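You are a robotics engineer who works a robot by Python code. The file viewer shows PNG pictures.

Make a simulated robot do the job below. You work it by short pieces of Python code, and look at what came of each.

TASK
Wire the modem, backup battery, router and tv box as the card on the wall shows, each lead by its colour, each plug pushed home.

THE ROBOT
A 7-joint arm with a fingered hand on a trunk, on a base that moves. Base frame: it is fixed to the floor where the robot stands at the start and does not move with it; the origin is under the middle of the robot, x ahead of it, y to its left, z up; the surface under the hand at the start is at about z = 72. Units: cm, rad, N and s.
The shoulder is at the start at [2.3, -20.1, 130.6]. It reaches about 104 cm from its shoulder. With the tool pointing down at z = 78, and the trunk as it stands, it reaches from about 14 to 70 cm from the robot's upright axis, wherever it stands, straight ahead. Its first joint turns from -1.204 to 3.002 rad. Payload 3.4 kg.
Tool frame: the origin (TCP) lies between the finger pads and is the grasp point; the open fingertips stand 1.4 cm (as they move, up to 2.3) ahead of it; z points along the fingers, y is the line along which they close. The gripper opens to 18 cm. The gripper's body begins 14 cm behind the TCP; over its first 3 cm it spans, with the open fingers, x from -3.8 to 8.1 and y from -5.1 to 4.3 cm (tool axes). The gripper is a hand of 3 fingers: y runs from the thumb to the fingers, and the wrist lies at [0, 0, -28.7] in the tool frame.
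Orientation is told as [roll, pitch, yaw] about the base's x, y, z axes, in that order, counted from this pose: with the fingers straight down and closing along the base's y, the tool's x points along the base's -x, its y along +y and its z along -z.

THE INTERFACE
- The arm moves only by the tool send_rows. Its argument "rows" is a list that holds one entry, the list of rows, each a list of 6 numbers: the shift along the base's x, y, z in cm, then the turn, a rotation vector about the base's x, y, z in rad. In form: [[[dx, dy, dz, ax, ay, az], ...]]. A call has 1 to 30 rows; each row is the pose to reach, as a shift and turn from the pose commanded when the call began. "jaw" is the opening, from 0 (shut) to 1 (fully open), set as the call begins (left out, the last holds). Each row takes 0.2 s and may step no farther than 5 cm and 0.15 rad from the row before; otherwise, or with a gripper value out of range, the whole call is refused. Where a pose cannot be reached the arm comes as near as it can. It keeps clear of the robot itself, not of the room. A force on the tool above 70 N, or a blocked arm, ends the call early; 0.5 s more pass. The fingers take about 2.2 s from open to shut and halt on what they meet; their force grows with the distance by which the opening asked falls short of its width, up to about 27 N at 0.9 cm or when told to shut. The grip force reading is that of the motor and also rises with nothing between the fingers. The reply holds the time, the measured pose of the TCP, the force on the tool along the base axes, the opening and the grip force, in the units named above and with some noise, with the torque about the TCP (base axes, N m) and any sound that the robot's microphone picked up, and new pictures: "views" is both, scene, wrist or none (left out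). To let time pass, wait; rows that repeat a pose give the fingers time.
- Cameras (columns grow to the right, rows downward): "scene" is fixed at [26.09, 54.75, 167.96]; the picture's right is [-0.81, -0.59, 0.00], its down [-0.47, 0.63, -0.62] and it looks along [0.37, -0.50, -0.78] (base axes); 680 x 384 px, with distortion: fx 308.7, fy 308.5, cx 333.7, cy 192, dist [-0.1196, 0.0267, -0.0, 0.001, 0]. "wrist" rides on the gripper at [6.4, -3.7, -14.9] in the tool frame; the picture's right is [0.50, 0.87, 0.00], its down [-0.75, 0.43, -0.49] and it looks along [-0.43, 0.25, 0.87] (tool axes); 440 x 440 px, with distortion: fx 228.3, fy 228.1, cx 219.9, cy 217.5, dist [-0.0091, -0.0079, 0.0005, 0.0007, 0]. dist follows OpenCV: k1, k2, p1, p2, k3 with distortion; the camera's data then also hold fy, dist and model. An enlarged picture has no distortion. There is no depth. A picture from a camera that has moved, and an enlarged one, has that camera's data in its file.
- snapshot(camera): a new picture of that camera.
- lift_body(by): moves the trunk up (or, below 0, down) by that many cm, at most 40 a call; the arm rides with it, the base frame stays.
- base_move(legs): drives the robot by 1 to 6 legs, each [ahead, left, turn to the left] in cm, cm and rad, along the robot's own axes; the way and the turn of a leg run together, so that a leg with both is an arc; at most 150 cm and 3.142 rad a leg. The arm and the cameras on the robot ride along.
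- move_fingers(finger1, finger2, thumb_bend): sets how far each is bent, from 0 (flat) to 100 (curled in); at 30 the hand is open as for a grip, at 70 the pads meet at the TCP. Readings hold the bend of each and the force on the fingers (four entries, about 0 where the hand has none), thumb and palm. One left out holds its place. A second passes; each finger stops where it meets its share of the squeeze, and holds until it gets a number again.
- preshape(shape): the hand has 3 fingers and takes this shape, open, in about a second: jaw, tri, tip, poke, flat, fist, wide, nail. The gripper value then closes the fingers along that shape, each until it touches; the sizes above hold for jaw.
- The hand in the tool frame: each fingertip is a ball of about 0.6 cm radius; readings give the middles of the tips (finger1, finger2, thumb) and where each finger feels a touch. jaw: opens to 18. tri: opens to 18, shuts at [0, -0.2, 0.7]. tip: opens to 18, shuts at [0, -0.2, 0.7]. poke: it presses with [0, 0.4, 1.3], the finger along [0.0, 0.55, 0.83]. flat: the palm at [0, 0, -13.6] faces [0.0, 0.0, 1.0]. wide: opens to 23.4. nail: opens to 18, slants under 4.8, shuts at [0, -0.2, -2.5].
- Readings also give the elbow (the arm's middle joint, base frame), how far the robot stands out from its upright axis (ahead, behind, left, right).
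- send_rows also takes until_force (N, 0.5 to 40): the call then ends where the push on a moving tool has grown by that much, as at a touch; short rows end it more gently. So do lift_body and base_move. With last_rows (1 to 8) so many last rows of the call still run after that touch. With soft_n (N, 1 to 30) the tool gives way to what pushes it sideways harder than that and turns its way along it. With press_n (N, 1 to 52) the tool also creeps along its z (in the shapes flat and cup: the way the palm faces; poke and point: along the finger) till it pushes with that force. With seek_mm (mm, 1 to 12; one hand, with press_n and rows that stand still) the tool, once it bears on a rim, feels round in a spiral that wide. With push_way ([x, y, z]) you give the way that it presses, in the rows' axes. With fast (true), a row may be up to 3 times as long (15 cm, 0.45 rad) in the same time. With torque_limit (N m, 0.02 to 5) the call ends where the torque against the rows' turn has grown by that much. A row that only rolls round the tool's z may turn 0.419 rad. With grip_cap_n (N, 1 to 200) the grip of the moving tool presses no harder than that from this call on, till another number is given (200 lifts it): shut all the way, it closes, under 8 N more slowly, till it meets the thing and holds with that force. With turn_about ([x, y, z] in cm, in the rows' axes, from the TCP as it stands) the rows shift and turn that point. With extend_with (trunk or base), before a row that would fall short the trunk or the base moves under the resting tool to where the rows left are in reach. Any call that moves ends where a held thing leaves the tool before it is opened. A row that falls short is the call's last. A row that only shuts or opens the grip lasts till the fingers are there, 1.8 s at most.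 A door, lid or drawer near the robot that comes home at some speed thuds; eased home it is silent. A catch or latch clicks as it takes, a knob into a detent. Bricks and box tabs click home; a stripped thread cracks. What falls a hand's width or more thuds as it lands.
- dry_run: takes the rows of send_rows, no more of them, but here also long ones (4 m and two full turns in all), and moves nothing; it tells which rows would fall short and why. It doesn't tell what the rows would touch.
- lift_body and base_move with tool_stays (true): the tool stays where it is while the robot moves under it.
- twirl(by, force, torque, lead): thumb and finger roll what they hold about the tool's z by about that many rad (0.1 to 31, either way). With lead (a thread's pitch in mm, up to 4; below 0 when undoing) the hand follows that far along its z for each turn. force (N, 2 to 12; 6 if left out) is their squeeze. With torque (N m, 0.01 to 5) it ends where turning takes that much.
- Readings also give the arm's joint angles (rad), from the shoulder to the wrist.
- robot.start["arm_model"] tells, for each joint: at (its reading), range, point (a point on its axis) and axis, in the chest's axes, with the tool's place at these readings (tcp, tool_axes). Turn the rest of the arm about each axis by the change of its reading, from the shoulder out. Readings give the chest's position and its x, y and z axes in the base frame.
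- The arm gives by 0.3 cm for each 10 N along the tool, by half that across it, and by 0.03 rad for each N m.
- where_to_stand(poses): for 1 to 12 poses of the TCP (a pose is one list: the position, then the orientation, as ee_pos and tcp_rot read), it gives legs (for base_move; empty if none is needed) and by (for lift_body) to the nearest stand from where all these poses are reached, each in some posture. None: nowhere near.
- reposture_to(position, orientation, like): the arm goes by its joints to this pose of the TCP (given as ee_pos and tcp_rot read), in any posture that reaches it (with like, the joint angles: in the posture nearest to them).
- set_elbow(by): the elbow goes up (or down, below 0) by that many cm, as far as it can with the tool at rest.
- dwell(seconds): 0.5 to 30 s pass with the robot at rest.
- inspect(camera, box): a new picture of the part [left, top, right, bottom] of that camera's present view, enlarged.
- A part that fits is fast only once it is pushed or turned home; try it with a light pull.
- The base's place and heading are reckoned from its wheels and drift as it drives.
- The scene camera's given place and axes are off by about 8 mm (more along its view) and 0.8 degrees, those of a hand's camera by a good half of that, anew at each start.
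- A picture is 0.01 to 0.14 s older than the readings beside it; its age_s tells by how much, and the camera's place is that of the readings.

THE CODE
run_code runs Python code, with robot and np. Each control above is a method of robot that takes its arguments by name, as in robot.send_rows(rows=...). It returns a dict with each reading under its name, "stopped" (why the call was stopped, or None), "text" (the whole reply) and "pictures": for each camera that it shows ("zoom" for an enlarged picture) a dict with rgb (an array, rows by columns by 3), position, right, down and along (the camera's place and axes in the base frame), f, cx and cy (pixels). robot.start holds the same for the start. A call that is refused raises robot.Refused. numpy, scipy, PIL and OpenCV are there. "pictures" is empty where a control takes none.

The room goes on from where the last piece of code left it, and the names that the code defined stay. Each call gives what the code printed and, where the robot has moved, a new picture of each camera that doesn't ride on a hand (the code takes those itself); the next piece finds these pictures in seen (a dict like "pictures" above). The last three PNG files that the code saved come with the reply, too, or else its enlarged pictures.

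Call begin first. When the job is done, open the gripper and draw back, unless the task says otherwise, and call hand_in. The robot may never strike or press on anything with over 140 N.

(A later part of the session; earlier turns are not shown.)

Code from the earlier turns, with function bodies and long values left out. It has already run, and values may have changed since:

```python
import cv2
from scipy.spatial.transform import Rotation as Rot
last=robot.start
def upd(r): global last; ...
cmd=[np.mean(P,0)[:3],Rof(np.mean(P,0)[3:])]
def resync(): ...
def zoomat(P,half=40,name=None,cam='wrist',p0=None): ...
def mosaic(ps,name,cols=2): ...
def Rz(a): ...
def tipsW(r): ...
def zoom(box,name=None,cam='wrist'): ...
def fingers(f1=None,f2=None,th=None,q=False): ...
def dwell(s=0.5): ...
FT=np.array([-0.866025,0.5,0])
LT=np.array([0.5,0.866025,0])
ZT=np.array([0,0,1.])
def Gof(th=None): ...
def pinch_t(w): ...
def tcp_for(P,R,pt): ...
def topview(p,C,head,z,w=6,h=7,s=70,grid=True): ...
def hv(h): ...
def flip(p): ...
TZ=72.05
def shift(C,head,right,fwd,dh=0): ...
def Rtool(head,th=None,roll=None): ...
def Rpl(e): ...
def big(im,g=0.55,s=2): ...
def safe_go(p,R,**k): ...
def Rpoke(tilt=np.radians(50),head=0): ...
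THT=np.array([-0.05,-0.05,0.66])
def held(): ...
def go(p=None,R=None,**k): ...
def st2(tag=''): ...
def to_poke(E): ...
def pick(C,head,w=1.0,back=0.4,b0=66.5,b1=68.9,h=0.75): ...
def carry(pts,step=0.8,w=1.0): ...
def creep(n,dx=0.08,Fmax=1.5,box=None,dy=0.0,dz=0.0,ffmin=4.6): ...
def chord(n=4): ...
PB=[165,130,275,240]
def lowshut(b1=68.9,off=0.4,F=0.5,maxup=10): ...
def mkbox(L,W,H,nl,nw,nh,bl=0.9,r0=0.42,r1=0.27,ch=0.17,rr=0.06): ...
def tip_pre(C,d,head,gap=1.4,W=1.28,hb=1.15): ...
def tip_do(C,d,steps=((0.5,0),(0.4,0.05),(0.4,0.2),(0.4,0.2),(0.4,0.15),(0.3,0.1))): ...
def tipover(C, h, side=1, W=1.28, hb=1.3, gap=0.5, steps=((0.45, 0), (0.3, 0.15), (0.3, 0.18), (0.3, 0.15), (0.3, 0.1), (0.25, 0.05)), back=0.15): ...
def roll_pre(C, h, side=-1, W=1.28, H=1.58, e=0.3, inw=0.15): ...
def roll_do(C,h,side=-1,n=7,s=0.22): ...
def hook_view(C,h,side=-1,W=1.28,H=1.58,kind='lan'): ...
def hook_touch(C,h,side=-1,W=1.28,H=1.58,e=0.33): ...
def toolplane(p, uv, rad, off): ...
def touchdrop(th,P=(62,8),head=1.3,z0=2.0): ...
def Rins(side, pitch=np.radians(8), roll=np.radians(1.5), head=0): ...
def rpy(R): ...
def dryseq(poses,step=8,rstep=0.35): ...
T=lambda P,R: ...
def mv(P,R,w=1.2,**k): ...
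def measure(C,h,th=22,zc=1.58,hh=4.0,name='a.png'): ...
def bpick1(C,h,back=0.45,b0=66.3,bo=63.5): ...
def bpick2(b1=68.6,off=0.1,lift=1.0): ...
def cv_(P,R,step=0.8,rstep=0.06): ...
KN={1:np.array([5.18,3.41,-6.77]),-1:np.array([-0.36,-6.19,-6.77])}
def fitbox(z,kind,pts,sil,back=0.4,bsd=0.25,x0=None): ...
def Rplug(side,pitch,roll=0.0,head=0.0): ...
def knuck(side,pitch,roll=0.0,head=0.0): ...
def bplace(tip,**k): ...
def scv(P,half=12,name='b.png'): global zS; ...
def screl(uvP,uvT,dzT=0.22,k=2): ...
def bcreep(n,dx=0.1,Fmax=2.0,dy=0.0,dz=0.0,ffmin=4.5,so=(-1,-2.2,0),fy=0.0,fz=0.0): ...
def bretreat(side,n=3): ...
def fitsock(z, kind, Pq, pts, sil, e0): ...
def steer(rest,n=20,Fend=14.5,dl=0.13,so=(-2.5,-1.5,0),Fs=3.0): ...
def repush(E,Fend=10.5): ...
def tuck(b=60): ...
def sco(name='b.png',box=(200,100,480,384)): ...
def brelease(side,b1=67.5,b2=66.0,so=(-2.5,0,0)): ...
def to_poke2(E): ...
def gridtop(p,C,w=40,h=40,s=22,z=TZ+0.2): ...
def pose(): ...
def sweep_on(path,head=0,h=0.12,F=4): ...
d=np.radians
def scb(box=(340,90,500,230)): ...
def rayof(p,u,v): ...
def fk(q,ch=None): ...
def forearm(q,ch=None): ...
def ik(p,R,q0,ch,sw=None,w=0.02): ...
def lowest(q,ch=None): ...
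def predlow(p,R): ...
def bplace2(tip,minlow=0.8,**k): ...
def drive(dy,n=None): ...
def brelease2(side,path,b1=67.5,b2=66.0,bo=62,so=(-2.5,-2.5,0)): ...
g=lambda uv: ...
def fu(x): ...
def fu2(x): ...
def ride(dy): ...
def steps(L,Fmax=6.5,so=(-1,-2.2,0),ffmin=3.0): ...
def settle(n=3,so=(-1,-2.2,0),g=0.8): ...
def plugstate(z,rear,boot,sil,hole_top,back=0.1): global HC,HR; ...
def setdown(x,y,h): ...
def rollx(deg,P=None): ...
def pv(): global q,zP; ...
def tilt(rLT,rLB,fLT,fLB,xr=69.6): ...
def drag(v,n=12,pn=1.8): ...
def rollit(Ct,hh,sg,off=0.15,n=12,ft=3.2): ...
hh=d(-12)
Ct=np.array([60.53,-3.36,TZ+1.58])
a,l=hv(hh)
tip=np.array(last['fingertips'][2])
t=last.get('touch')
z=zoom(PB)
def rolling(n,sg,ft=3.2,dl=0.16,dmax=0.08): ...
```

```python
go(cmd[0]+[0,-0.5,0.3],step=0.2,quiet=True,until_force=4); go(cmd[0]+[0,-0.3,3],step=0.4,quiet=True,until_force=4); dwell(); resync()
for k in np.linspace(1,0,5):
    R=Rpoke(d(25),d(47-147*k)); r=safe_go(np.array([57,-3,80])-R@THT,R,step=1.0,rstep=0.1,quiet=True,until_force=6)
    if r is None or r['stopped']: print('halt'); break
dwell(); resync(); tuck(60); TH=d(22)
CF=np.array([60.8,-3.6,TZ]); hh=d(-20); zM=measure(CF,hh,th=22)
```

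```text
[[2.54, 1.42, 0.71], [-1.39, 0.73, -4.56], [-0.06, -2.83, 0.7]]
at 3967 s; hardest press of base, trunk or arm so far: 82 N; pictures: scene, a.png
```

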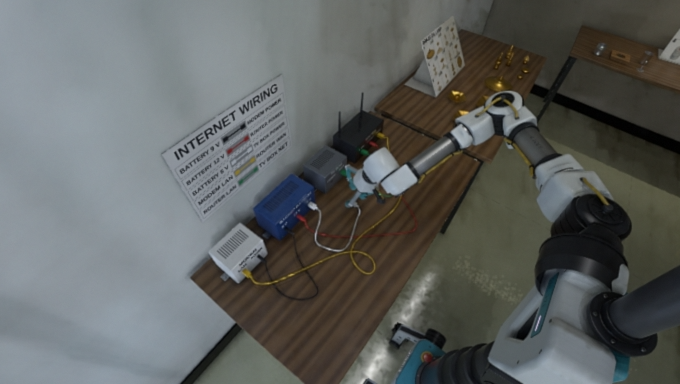

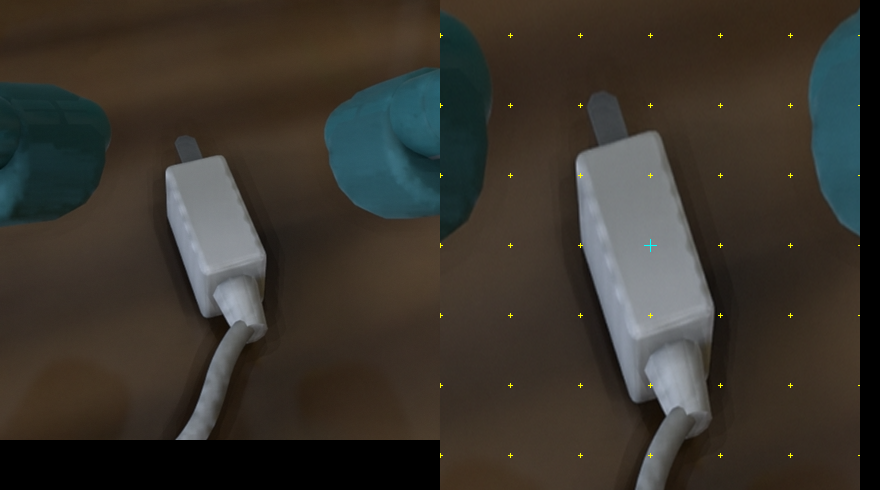

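```python
CF,hh=shift(CF,hh,-0.07,0.16,d(16.5)); print(CF,np.degrees(hh))
bpick1(CF,hh,back=0.3,bo=64)
```

```text
[60.97 -3.59 72.05] -3.4999999999999987
down z 74.68 F [-0.61, 0.16, -0.13] ff 0.0 0.1 tipz [73.58 73.68] q None tips [1.69, 1.05, 0.8] [-0.04, -2.0, 0.69]
near z 74.69 F [-0.14, -0.24, 0.32] ff 0.0 0.1 tipz [73.81 73.72] q None tips [1.23, 0.85, 0.69] [-0.06, -1.6, 0.75]
at 3974 s; hardest press of base, trunk or arm so far: 82 N; pictures: scene, a.png
```

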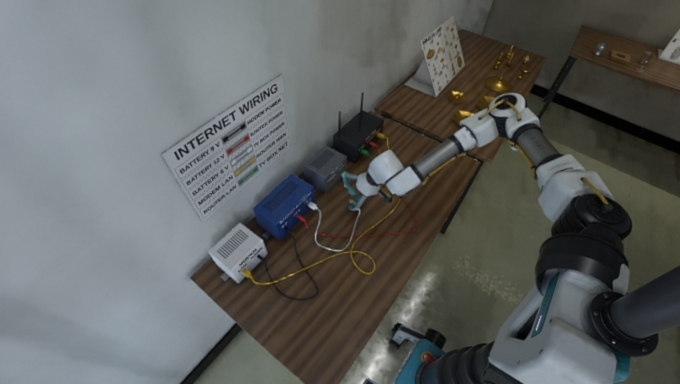

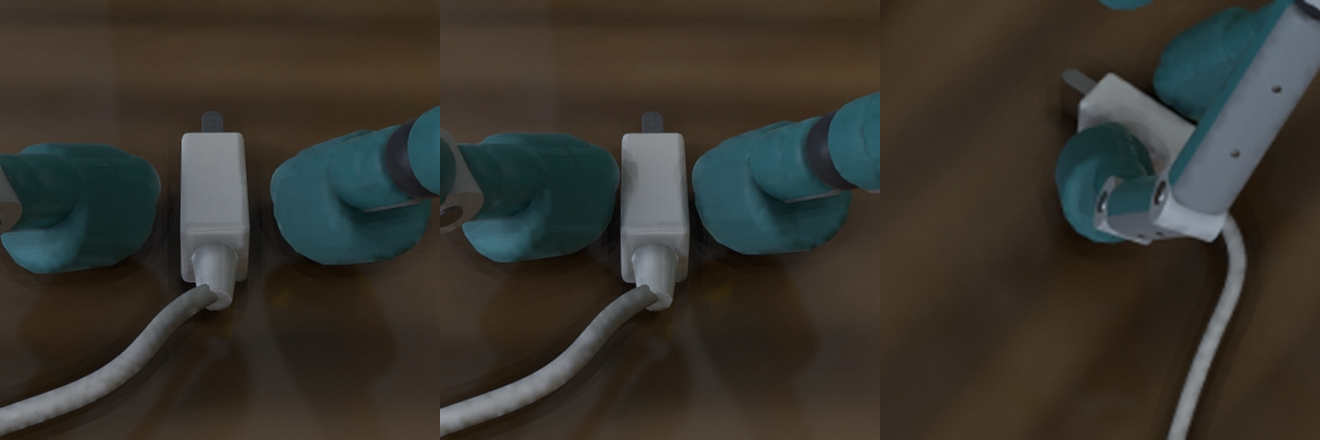

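```python
go(cmd[0]-[0,0,0.55],step=0.15,quiet=True); dwell()
for i in range(6):
    if tipsW(last)[[0,2],2].min()<73.08 or max(last['finger forces'])>0.4: break
    go(cmd[0]-[0,0,0.05],quiet=True); dwell()
st2('low'); fingers(68.6,None,68.7,q=True); dwell(); st2('shut'); chord(2)
if held(): go(cmd[0]+[0,0,1.5],step=0.3,quiet=True); dwell(); st2('up')
def Rroll(deg,h=0): return Rz(h)@Rot.from_euler('x',d(deg)).as_matrix()@Gof().T
qq=np.array(last['joint angles']); ch=(np.array(last['chest position']),np.array(last['chest axes'])); ps=[]
for deg in (0,30,60,90,105,120):
    R_=Rroll(deg); p=tcp_for([58,-2,80+deg/120*8],R_,pinch_t(1.2)); ps.append((p,R_)); qq,e=ik(p,R_,qq,ch); print(deg,qq.round(2),round(e,2),lowest(qq,ch),p+R_@[0,0,-28.7])
dryseq(ps)
```

```text
low z 74.02 F [0.1, 0.11, -0.19] ff 0.0 0.0 tipz [73.14 73.05] q None tips [1.23, 0.85, 0.69] [-0.06, -1.6, 0.75]
shut z 74.02 F [0.11, 0.1, 0.3] ff 7.4 7.4 tipz [73.12 73.2 ] q 0.07 tips [1.07, 0.72, 0.74] [-0.04, -1.15, 0.67]
chord 1.30 skew -0.00 touch z 0.71 0.83 ff 7.3 7.3
up z 75.61 F [0.03, 0.14, -0.12] ff 7.3 7.3 tipz [74.71 74.79] q 0.03 tips [1.07, 0.72, 0.74] [-0.04, -1.15, 0.67]
0 [ 1.63  1.06 -2.03  2.13  0.91 -1.04  0.24] 0.0 28.4 [ 47.64  -2.   107.52]
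30 [ 1.57  1.28 -1.9   2.02  1.51 -0.6  -0.26] 0.0 28.7 [ 47.64 -15.76 105.84]
60 [ 1.15  1.28 -1.43  1.63  2.6  -0.73 -1.19] 0.0 18.1 [ 47.64 -25.84  97.76]
90 [ 0.57  1.04 -0.72  1.22  2.86 -1.19 -1.35] 0.0 6.6 [ 47.64 -29.52  86.  ]
105 [ 0.46  0.85 -0.48  1.04  2.86 -1.4  -1.3 ] 0.0 0.3 [ 47.64 -28.59  79.88]
120 [ 0.44  0.67 -0.3   0.86  2.86 -1.57 -1.22] 0.0 -5.5 [ 47.64 -25.84  74.24]
9 rows: every row is in reach
at 3981 s; hardest press of base, trunk or arm so far: 82 N; pictures: scene
```

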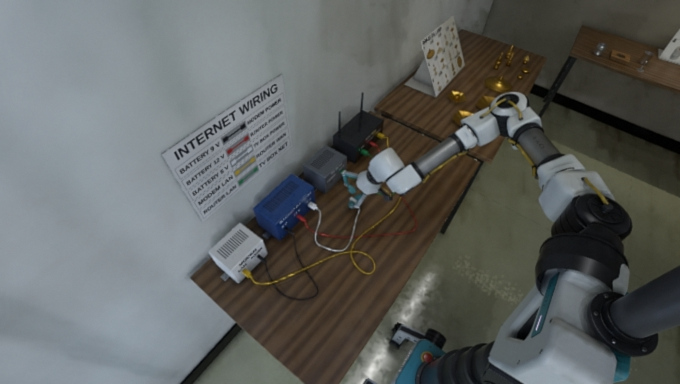

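```python
for deg,zz in [(0,80),(20,83),(40,86),(60,88),(75,89),(90,90)]:
    R_=Rroll(deg); p=tcp_for([58,-2,zz],R_,pinch_t(1.2)); pl=predlow(p,R_)
    if pl[0]<4: print('low',pl); break
    if not cv_(np.array([58,-2,zz],float),R_,step=0.8,rstep=0.06): break
    print(deg,last['joint angles'],lowest(last['joint angles']),last['finger forces'][0])
dwell(); st2(); z=zoom(PB); mosaic([big(z['rgb'],0.8),cv2.resize(zoom([280,150,400,270],cam='scene')['rgb'][:,148:532],(880,880))],'a.png')
```

```text
0 [1.639, 1.049, -2.04, 2.135, 0.913, -1.049, 0.26] 28.7 7.3
20 [1.651, 1.23, -1.958, 2.105, 1.239, -0.757, 0.0] 32.3 7.3
40 [1.611, 1.323, -1.841, 1.977, 1.876, -0.606, -0.511] 29.1 7.3
60 [1.424, 1.323, -1.66, 1.712, 2.628, -0.705, -1.129] 22.4 7.3
75 [0.948, 1.264, -1.173, 1.517, 2.855, -0.909, -1.306] 17.1 7.3
90 [0.559, 1.114, -0.686, 1.367, 2.875, -1.112, -1.285] 11.1 7.3
 z 89.92 F [0.01, -0.01, -0.16] ff 7.3 7.5 tipz [91.08 88.91] q 0.07 tips [1.07, 0.72, 0.74] [-0.04, -1.15, 0.67]
at 3994 s; hardest press of base, trunk or arm so far: 82 N; pictures: scene, a.png
```

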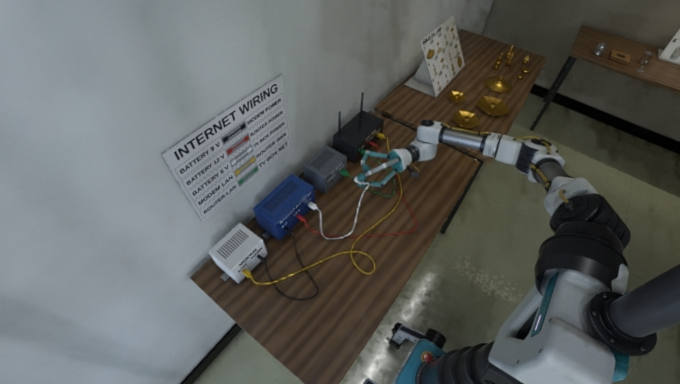

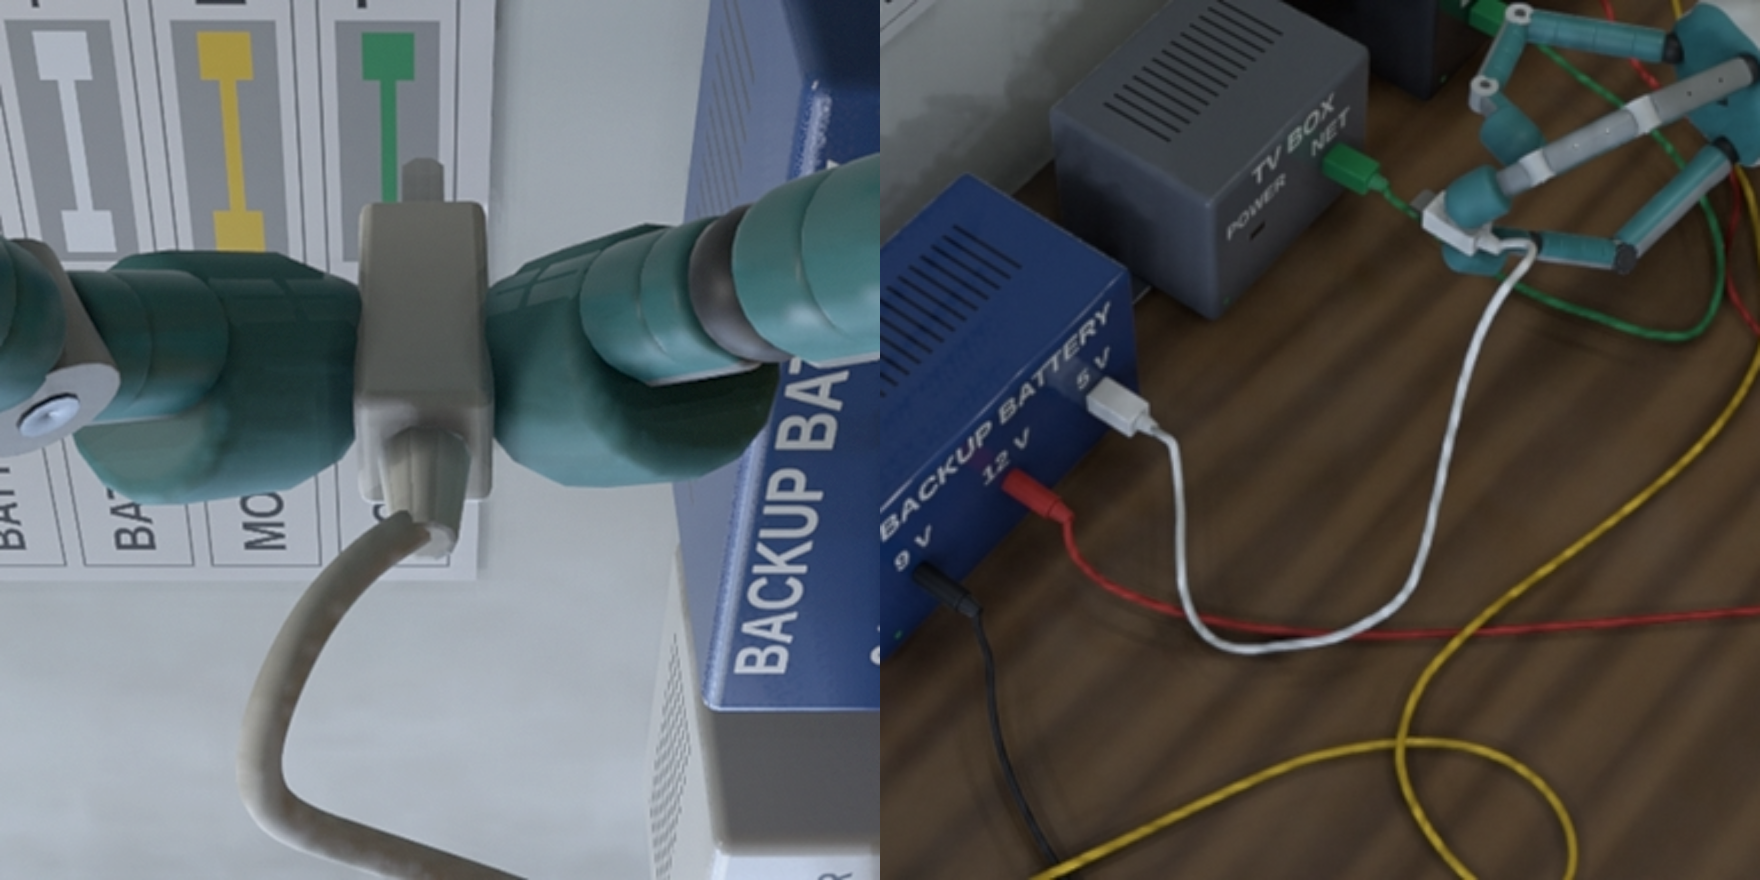

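```python
for deg,zz in [(100,94),(110,97),(120,100)]:
    R_=Rroll(deg); p=tcp_for([58,0,zz],R_,pinch_t(1.2)); pl=predlow(p,R_)
    if pl[0]<4: print('low',pl); break
    if not cv_(np.array([58,0,zz],float),R_,step=0.8,rstep=0.05): break
    print(deg,last['joint angles'],lowest(last['joint angles']),last['finger forces'][0],last['force'])
dwell(); i0=big(zoom(PB)['rgb'],0.8,1); s0=cv2.resize(zoom([280,140,410,270],cam='scene')['rgb'][:,148:532],(440,440))
dwell(30); dwell(30); st2(); i1=big(zoom(PB)['rgb'],0.8,1); s1=cv2.resize(zoom([280,140,410,270],cam='scene')['rgb'][:,148:532],(440,440))
mosaic([i0,s0,i1,s1],'a.png',4)
```

```text
100 [0.424, 1.03, -0.466, 1.403, 2.88, -1.134, -1.199] 10.3 7.3 [-0.3, 0.5, 0.5]
110 [0.332, 0.913, -0.278, 1.391, 2.88, -1.194, -1.117] 8.4 7.5 [-0.1, 0.5, -0.1]
120 [0.267, 0.778, -0.11, 1.403, 2.857, -1.225, -1.014] 7.0 7.5 [0.7, 0.7, 0.4]
 z 99.65 F [-0.02, 0.06, -0.26] ff 7.5 7.9 tipz [101.1   99.18] q 0.03 tips [1.07, 0.72, 0.74] [-0.04, -1.15, 0.67]
at 4061 s; hardest press of base, trunk or arm so far: 82 N; pictures: scene, a.png
```

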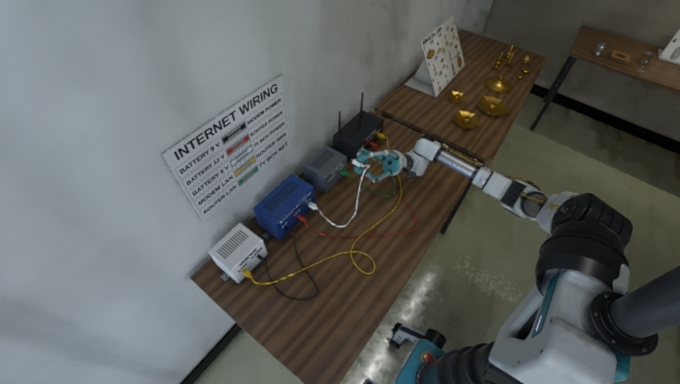

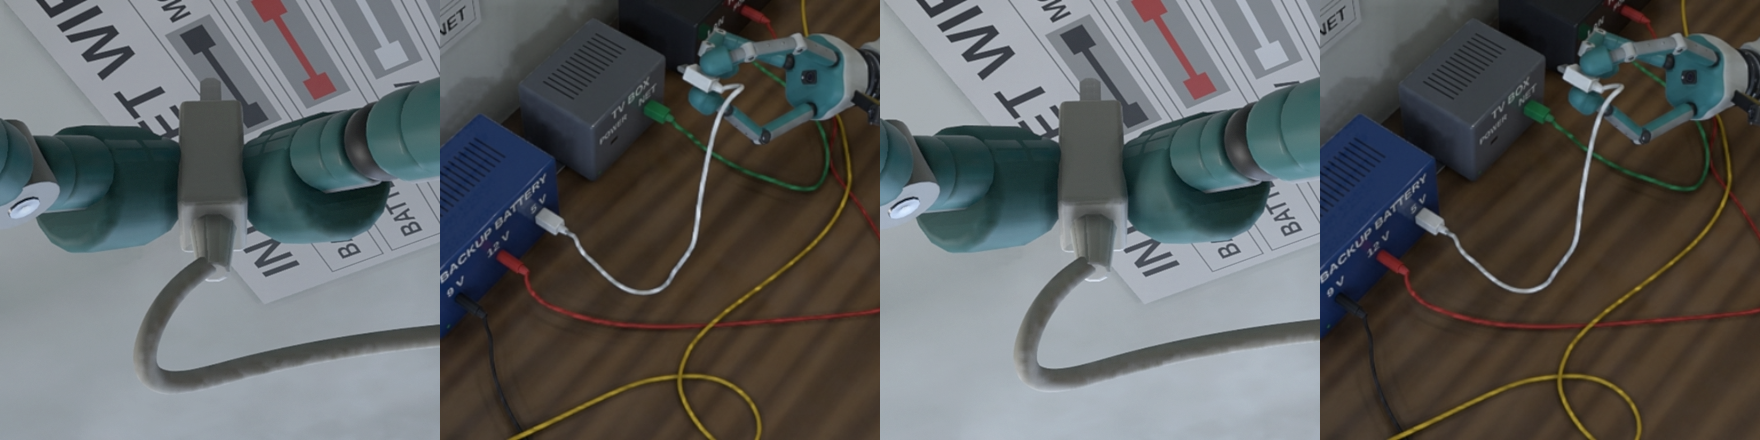

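```python
for deg,yy,zz in [(110,0,97),(100,0,94),(90,-1,90),(75,-2,87),(60,-2,84),(40,-2,81),(20,-2,78),(0,-2,76)]:
    R_=Rroll(deg); p=tcp_for([59,yy,zz],R_,pinch_t(1.2)); pl=predlow(p,R_)
    if pl[0]<4: print('low',pl); break
    if not cv_(np.array([59,yy,zz],float),R_,step=0.8,rstep=0.06): break
    print(deg,last['joint angles'],lowest(last['joint angles']),last['finger forces'][0])
dwell(); st2(); z=zoom(PB); mosaic([big(z['rgb'],0.8),cv2.resize(zoom([290,165,380,255],cam='scene')['rgb'][:,148:532],(880,880))],'a.png')
```

```text
110 [0.293, 0.768, -0.066, 1.4, 2.648, -1.243, -0.953] 8.7 7.6
100 [0.29, 0.785, -0.045, 1.443, 2.478, -1.239, -0.929] 10.8 7.6
90 [0.298, 0.826, -0.084, 1.447, 2.363, -1.23, -0.953] 11.6 7.5
75 [0.311, 0.925, -0.157, 1.562, 2.182, -1.145, -0.902] 15.3 7.5
60 [0.337, 1.014, -0.283, 1.71, 1.96, -1.023, -0.787] 18.5 7.5
40 [0.431, 1.065, -0.478, 1.901, 1.515, -0.993, -0.499] 24.0 7.4
20 [0.531, 0.995, -0.665, 2.009, 1.044, -1.173, -0.255] 27.9 7.5
0 [0.639, 0.859, -0.871, 2.03, 0.682, -1.461, -0.148] 25.3 7.6
 z 76.91 F [0.05, -0.09, -0.12] ff 7.5 7.3 tipz [75.98 76.09] q -0.02 tips [1.04, 0.7, 0.78] [-0.04, -1.15, 0.67]
at 4076 s; hardest press of base, trunk or arm so far: 82 N; pictures: scene, a.png
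```

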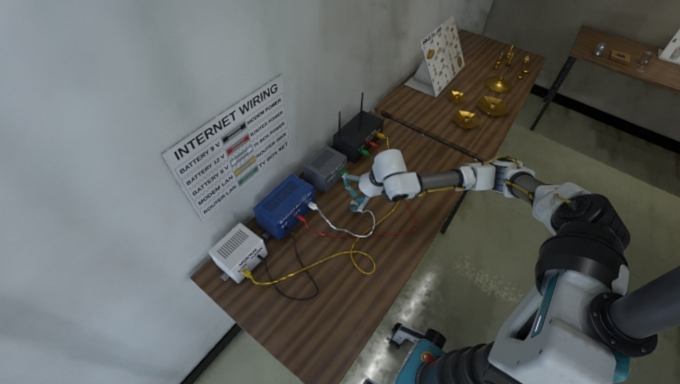

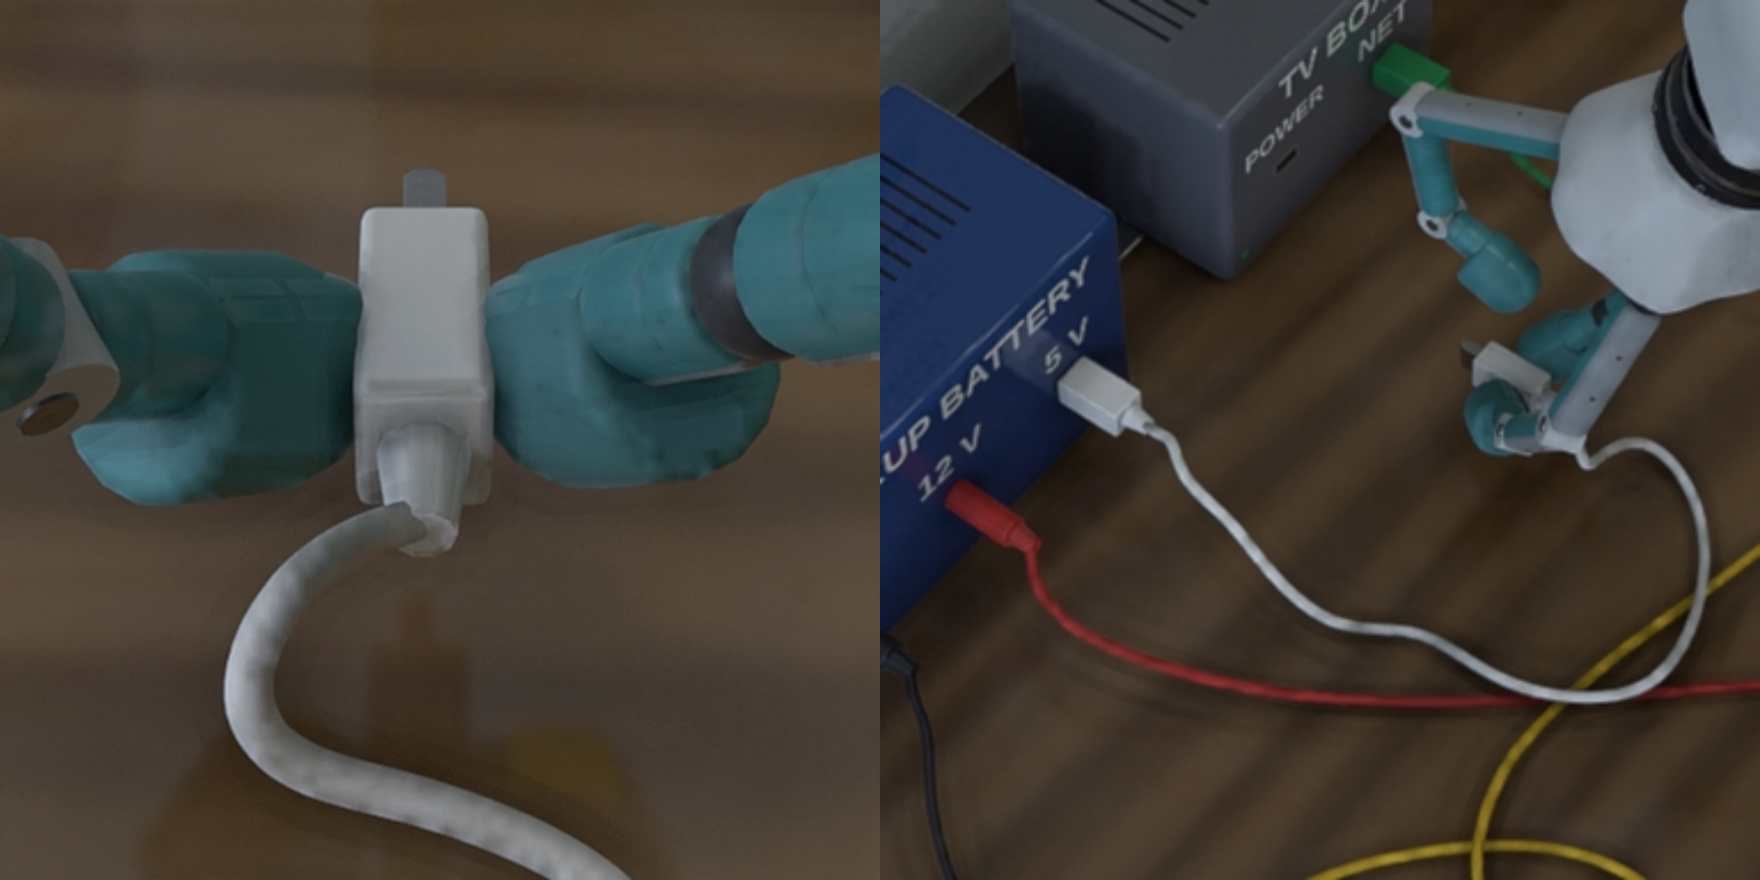

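```python
cv_(np.array([61.5,-2,74.5]),Rtool(0),step=0.4); cv_(np.array([61.5,-2,73.7]),Rtool(0),step=0.3); dwell(); st2()
for i in range(12):
    if tipsW(last)[[0,2],2].min()<73.2 or last['mean force'][2]>0.8: break
    go(cmd[0]-[0,0,0.07],quiet=True); dwell()
st2('low'); ims=[big(zoom(PB)['rgb'],0.8,1)]
fingers(66.2,None,66.3); dwell(); st2('open'); ims.append(big(zoom(PB)['rgb'],0.8,1))
resync(); go(cmd[0]+[0,0,0.25],quiet=True); fingers(64,None,63); dwell(); st2('open'); ims.append(big(zoom(PB)['rgb'],0.8,1))
ims.append(cv2.resize(scv(cmd[0]+[-2,-2.2,-1],14,None),(440,440))); mosaic(ims,'a.png',4)
```

```text
z 74.56 F [-0.18, -0.12, -0.38] ff 7.5 7.4 tipz [73.63 73.74] q 0.0 tips [1.04, 0.7, 0.78] [-0.04, -1.15, 0.67]
low z 73.99 F [0.05, -0.19, 1.16] ff 7.6 7.7 tipz [73.16 73.17] q -0.03 tips [0.98, 0.71, 0.69] [-0.04, -1.15, 0.67]
tips [[1.4, 0.83, 0.66], [-1.39, 0.73, -4.56], [-0.01, -1.58, 0.72]] bend [66.0, 74.0, 66.0] ff [0.0, 0.1, 0.0, 0.0, 0.0, 0.1] F [-0.3, -0.7, -0.1] None
open z 73.97 F [0.21, -0.32, -0.17] ff 0.0 0.1 tipz [73.07 73.02] q None tips [1.28, 0.75, 0.67] [-0.01, -1.58, 0.72]
tips [[1.71, 1.07, 0.72], [-1.39, 0.73, -4.56], [0.05, -2.16, 0.66]] bend [64.0, 74.0, 63.0] ff [0.0, 0.1, 0.0, 0.0, 0.0, 0.0] F [0.6, -0.1, 0.2] None
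open z 74.24 F [0.05, 0.17, 0.27] ff 0.1 0.1 tipz [73.22 73.22] q None tips [1.71, 1.07, 0.72] [0.05, -2.16, 0.66]
at 4091 s; hardest press of base, trunk or arm so far: 82 N; pictures: scene, a.png
```

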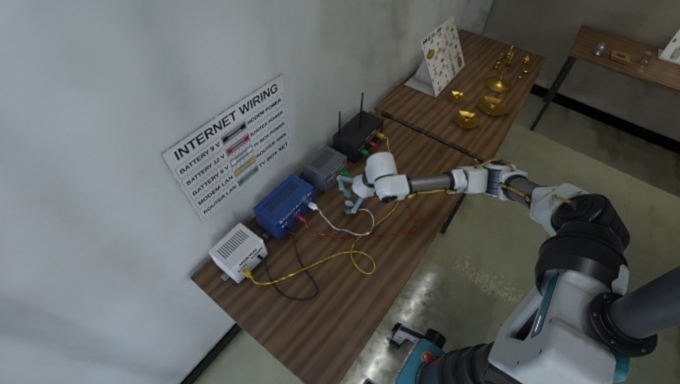

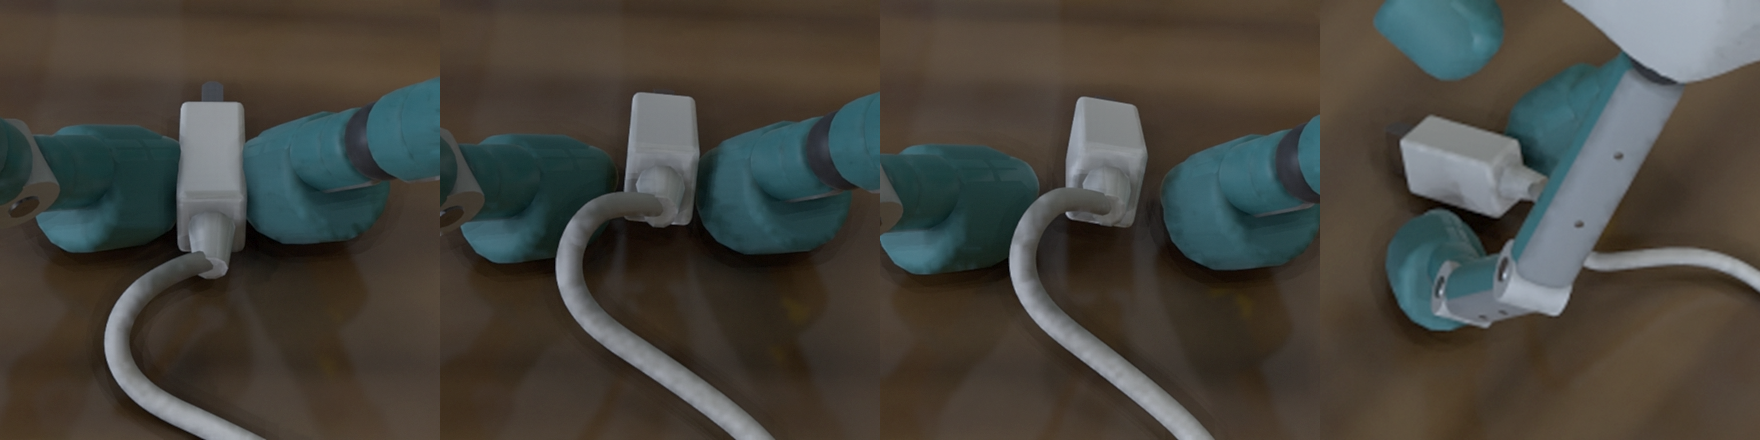

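```python
print(KN,FT,LT,ZT)
go(cmd[0]+[0,0,0.3],quiet=True); fingers(60,None,60.1,q=True); go(cmd[0]+[0,0,3],step=0.4,quiet=True,until_force=3); dwell(); resync()
q0=np.array(last['joint angles']); ch0=(np.array(last['chest position']),np.array(last['chest axes'])); print(q0,ch0[0])
TVP=np.array([72.4,-4.8,76.55])
def poseins(side,th,pitch,roll=0,head=0,back=0.5,depth=0.45):
    Rp=Rpl([-side*(np.pi/2-roll),pitch,head]); R=Rp@Gof(th).T
    pin=TVP+[depth,0,0]-Rp[:,0]*(2.33+back); return pin-R@pinch_t(1.2),R
for side in (-1,1):
  for th in (55,65,75):
    for pit in (4,6,8):
        p,R=poseins(side,d(th),d(pit)); print(side,th,pit,'knuckle',round((p+R@KN[side])[2]-TZ,2),'wrist',(p+R@[0,0,-28.7]).round(1),'cam',(p+R@[6.4,-3.7,-14.9]).round(1))
mosaic([cv2.resize(scv([61.5,-4.2,73],8,None),(880,880)),big(zoomat([62,-2,73],50)['rgb'],0.8)],'a.png')
```

```text
{1: array([ 5.18,  3.41, -6.77]), -1: array([-0.36, -6.19, -6.77])} [-0.87  0.5   0.  ] [0.5  0.87 0.  ] [0. 0. 1.]
[ 0.69  0.82 -0.87  1.96  0.7  -1.47 -0.19] [  1.62  23.77 120.84]
-1 55 4 knuckle -0.32 wrist [ 46.4 -22.2  78.4] cam [53.5 -8.3 77.9]
-1 55 6 knuckle 0.05 wrist [ 46.5 -22.2  79.3] cam [53.5 -8.3 78.6]
-1 55 8 knuckle 0.42 wrist [ 46.6 -22.2  80.2] cam [53.6 -8.3 79.3]
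-1 65 4 knuckle -0.3 wrist [ 43.7 -17.9  78.6] cam [53.1 -5.3 77.9]
-1 65 6 knuckle 0.08 wrist [ 43.8 -17.9  79.6] cam [53.2 -5.3 78.6]
-1 65 8 knuckle 0.47 wrist [ 44.  -17.9  80.6] cam [53.2 -5.3 79.3]
-1 75 4 knuckle -0.29 wrist [ 41.9 -13.1  78.7] cam [53.3 -2.4 77.9]
-1 75 6 knuckle 0.1 wrist [ 42.  -13.1  79.8] cam [53.3 -2.4 78.6]
-1 75 8 knuckle 0.49 wrist [ 42.1 -13.1  80.9] cam [53.4 -2.4 79.3]
1 55 4 knuckle -0.32 wrist [46.4 12.6 78.4] cam [53.5 -1.3 77.9]
1 55 6 knuckle 0.05 wrist [46.5 12.6 79.3] cam [53.5 -1.3 78.6]
1 55 8 knuckle 0.42 wrist [46.6 12.6 80.2] cam [53.6 -1.3 79.3]
1 65 4 knuckle -0.3 wrist [43.7  8.3 78.6] cam [53.1 -4.3 77.9]
1 65 6 knuckle 0.08 wrist [43.8  8.3 79.6] cam [53.2 -4.3 78.6]
1 65 8 knuckle 0.47 wrist [44.   8.3 80.6] cam [53.2 -4.3 79.3]
1 75 4 knuckle -0.29 wrist [41.9  3.5 78.7] cam [53.3 -7.2 77.9]
1 75 6 knuckle 0.09 wrist [42.   3.5 79.8] cam [53.3 -7.2 78.6]
1 75 8 knuckle 0.48 wrist [42.1  3.5 80.9] cam [53.4 -7.2 79.3]
at 4095 s; hardest press of base, trunk or arm so far: 82 N; pictures: scene, a.png
```

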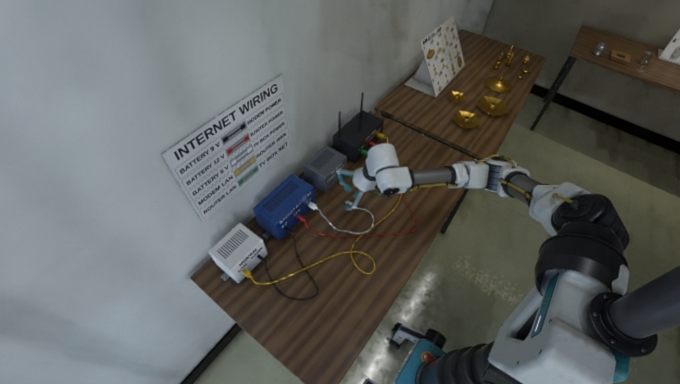

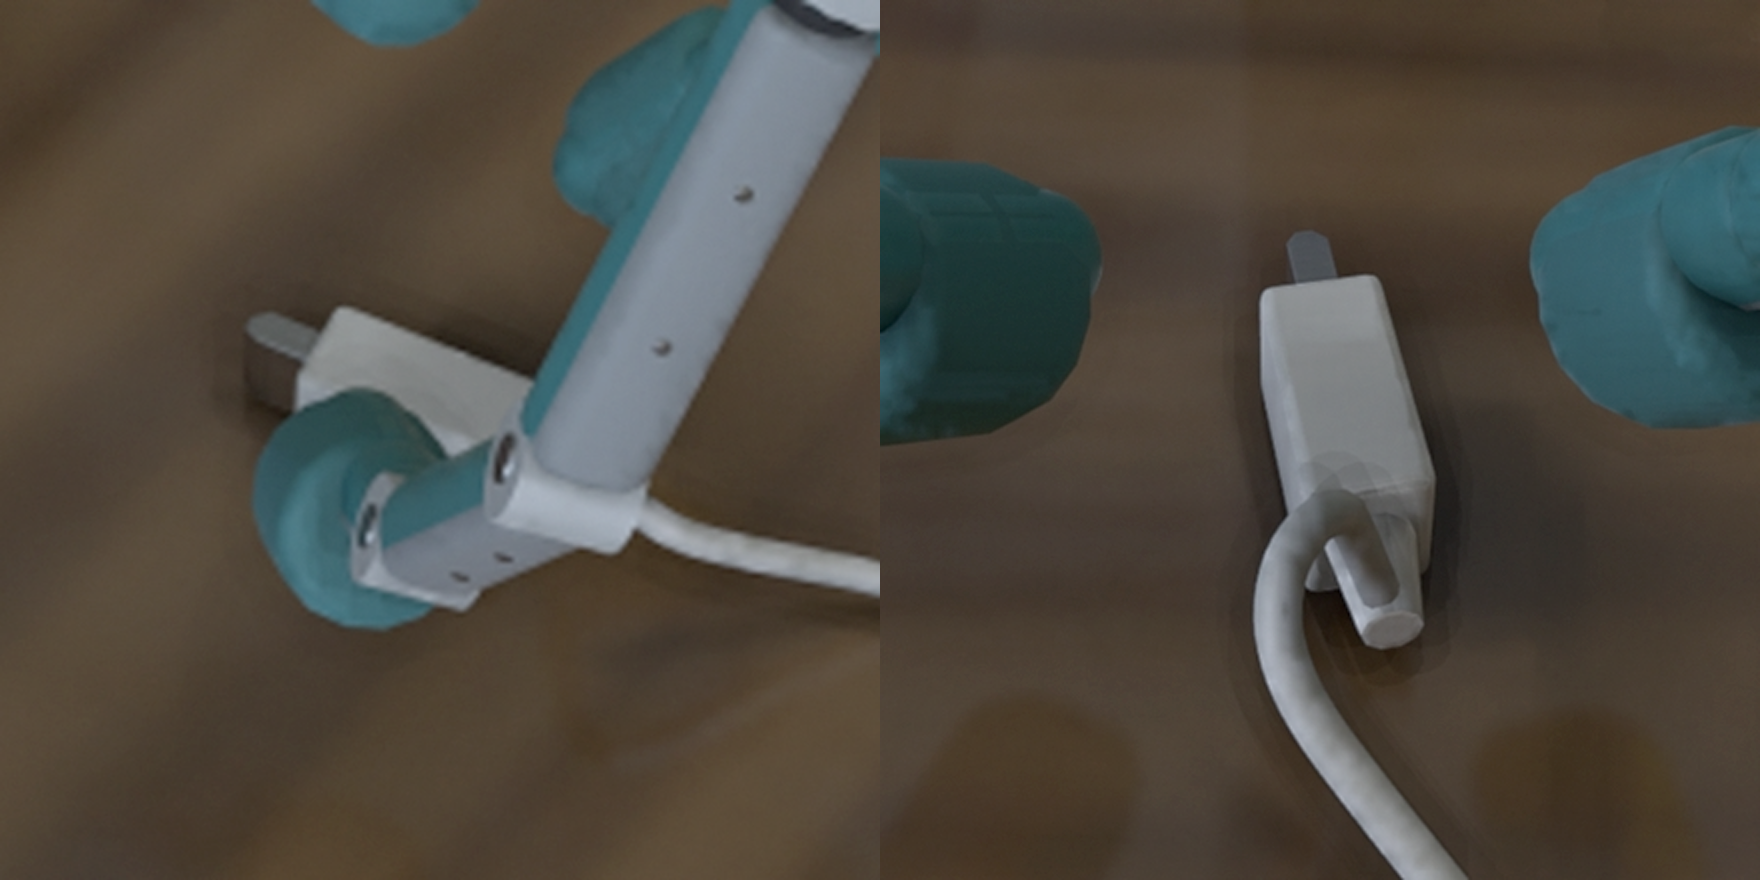

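```python
upd(robot.preshape(shape='poke')); dwell(1.5); resync()
R=Rpoke(d(25),d(97)); safe_go(np.array([62,-4.5,77.0])-R@THT,R,step=0.6,rstep=0.08,quiet=True,until_force=4); dwell(); resync(); dwell()
print(last['joint angles'],lowest(last['joint angles']))
zM=zoomat([62,-2,TZ+1.58],50); mosaic([flip(zM),topview(zM,[62,-2],0,TZ+1.58)],'a.png'); scv([61,-4.2,73],8);
```

```text
[0.925, 0.78, -0.787, 1.395, 1.475, -1.574, -1.288] 25.2
at 4102 s; hardest press of base, trunk or arm so far: 82 N; pictures: scene, a.png, b.png
```

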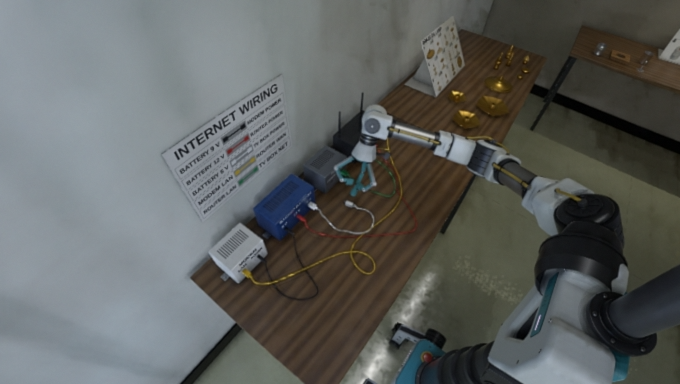

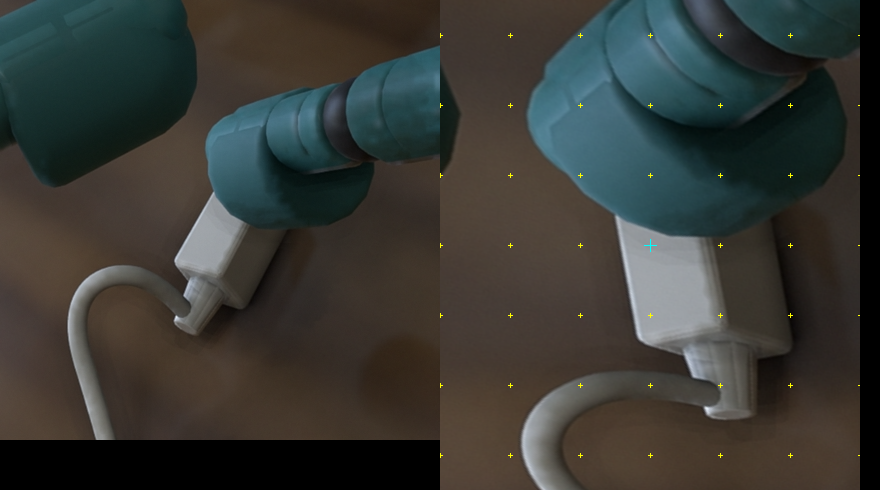

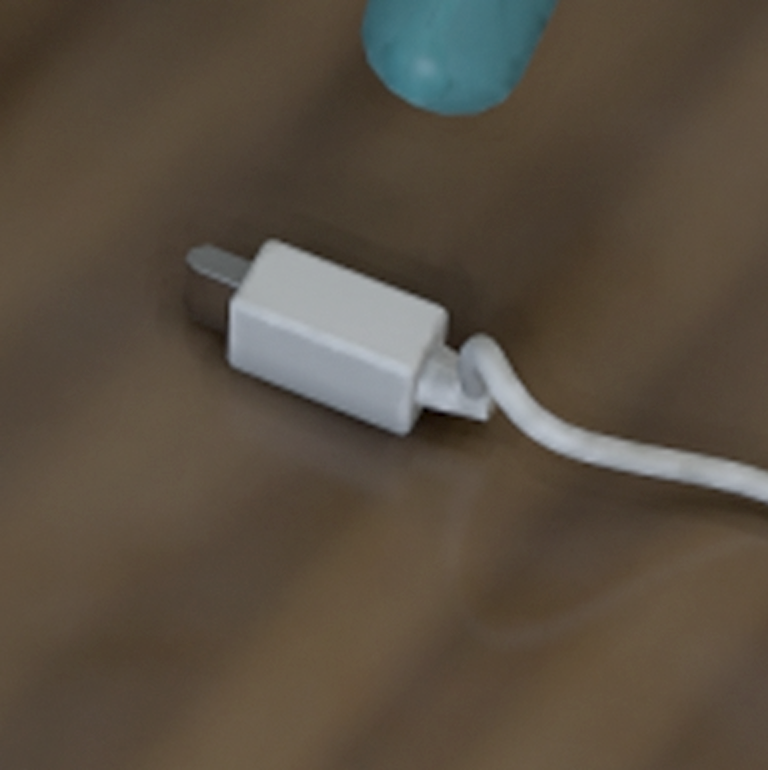

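```python
Ct=np.array([62.06,-2.27,TZ+1.58]); hh=d(8); a,l=hv(hh); lowp=np.array([0.0,-0.08,1.3])
tgt=Ct+0.15*l+[0,0,0.45]; go(tgt+[0,0,1]-cmd[1]@lowp,step=0.3,quiet=True,until_force=3); dwell(); go(tgt-cmd[1]@lowp,step=0.2,quiet=True,until_force=3); dwell()
for i in range(16):
    go(cmd[0]-[0,0,0.05],quiet=True); dwell()
    if last['finger forces'][4]>2.6: break
t=last.get('touch'); print(last['mean force'],t,tipsW(last)[2])
if t and t[-1] is not None:
    W_=cmd[0]+cmd[1]@np.array(t[-1]); print(W_,'rel',(W_-Ct)@a,(W_-Ct)@l); rolling(8,+1,ft=3.0,dl=0.16,dmax=0.06)
```

```text
[0.28, -0.91, 4.95] [None, None, [0.1, 0.07, 1.38]] [62.1  -2.24 74.34]
[61.92 -1.97 73.47] rel -0.09697569292899329 0.3215641190295889
[-0.56, -1.64, 4.88] 5.2 [62.05 -2.2  74.29] [0.09, -0.14, 1.49]
[-0.24, -0.86, 3.06] 2.6 [61.96 -2.04 74.16] [0.05, -0.11, 1.51]
[0.4, 0.34, 3.07] 3.2 [61.92 -1.96 74.39] [-0.08, -0.05, 1.38]
[-0.65, -0.35, 3.35] 4.1 [61.93 -1.86 74.22] [-0.1, -0.07, 1.44]
[-0.09, -0.36, 2.7] 2.5 [61.97 -1.51 74.16] [-0.13, -0.37, 1.43]
[0.13, -0.35, 1.25] 1.5 [61.91 -1.5  74.22] [-0.1, -0.4, 1.35]
[0.52, 0.51, 1.01] 1.1 [61.96 -1.24 74.27] [-0.04, -0.3, 1.19]
[-0.44, 0.15, 1.16] 0.8 [61.94 -0.95 74.15] [0.03, -0.48, 1.2]
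at 4128 s; hardest press of base, trunk or arm so far: 82 N; pictures: scene, a.png
```

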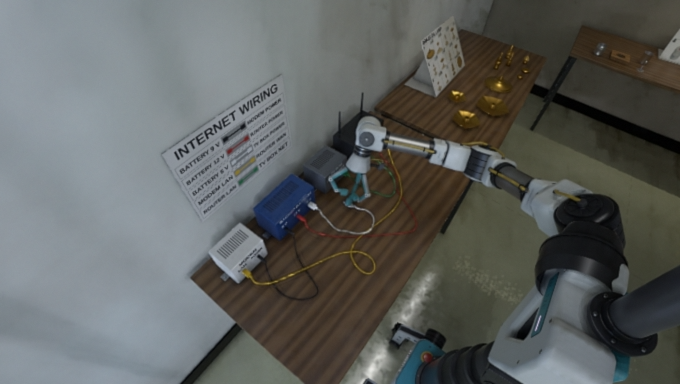

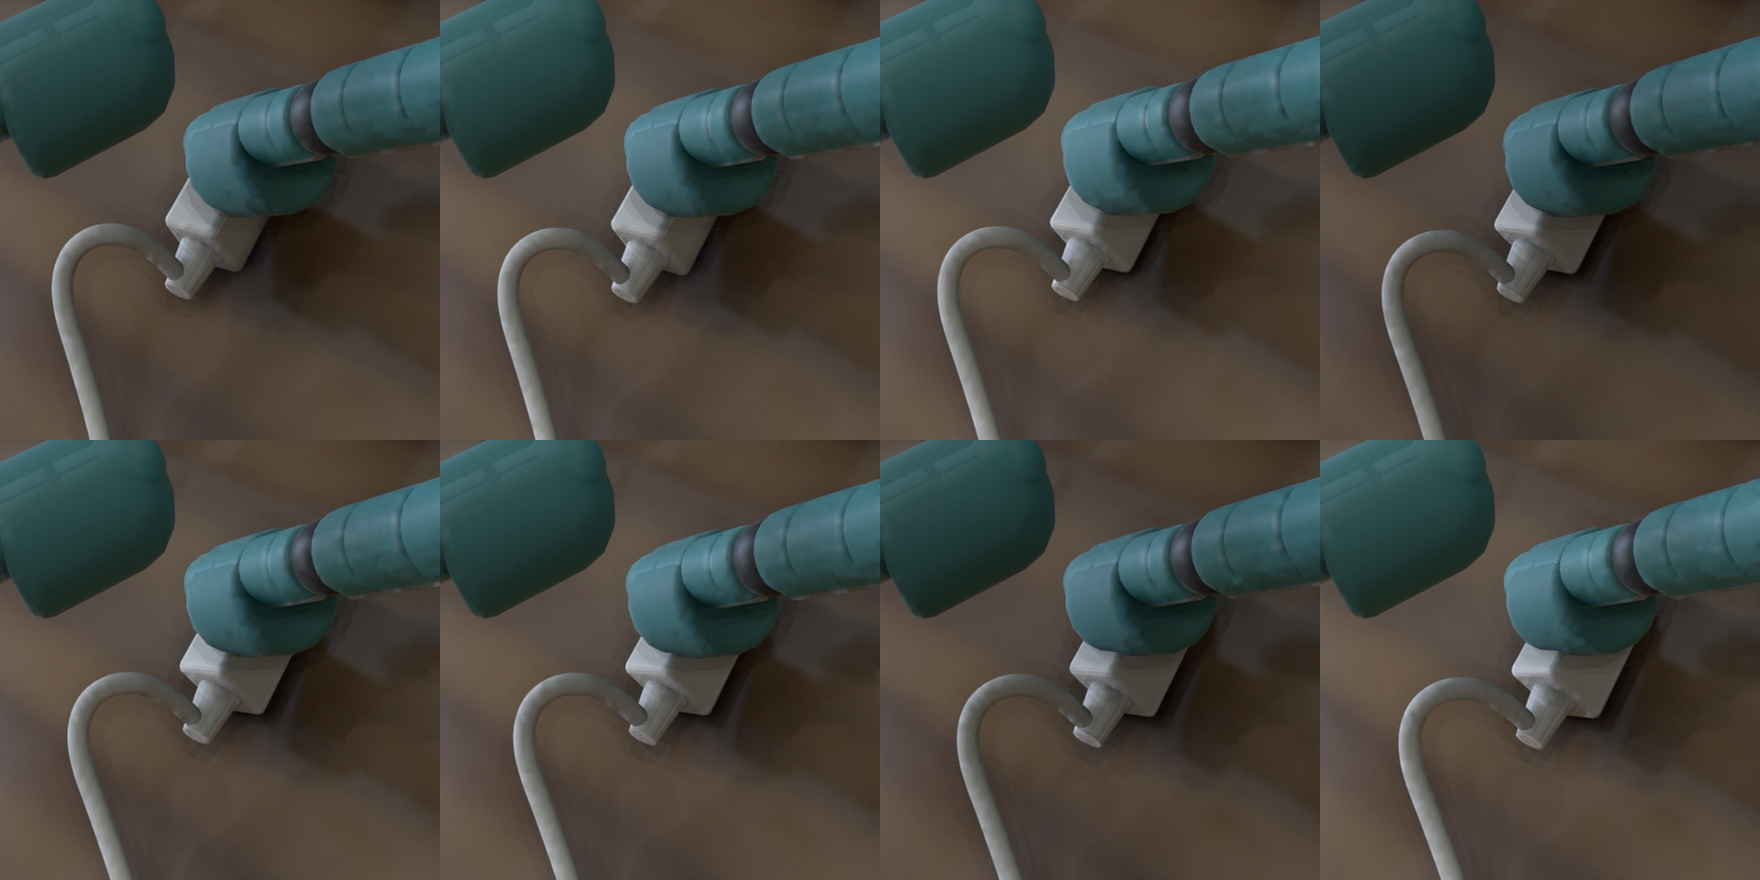

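```python
rolling(7,+1,ft=2.2,dl=0.16,dmax=0.07); scv(Ct+[0,-1,-0.5],8);
```

```text
[-0.05, 0.24, 0.9] 1.8 [61.76 -0.87 74.23] [-0.06, -0.62, 0.93]
[-0.15, 0.1, 1.5] 1.1 [61.87 -0.79 73.97] [-0.18, -0.71, 0.91]
[0.0, 0.24, 1.01] 1.2 [61.92 -0.76 73.86] [-0.31, -0.86, 0.71]
[0.09, 0.1, 0.9] 0.9 [61.75 -0.56 73.77] [-0.38, -0.98, 0.63]
[0.15, 0.17, 0.26] 0.5 [61.86 -0.2  73.86] [-0.4, -0.98, 0.56]
[0.01, 0.34, 0.51] 0.3 [61.78 -0.17 73.99] [-0.45, -1.07, 0.64]
[0.08, 0.33, 0.55] 0.9 [61.61  0.03 73.76] [-0.36, -0.96, 0.65]
at 4137 s; hardest press of base, trunk or arm so far: 82 N; pictures: scene, a.png, b.png
```

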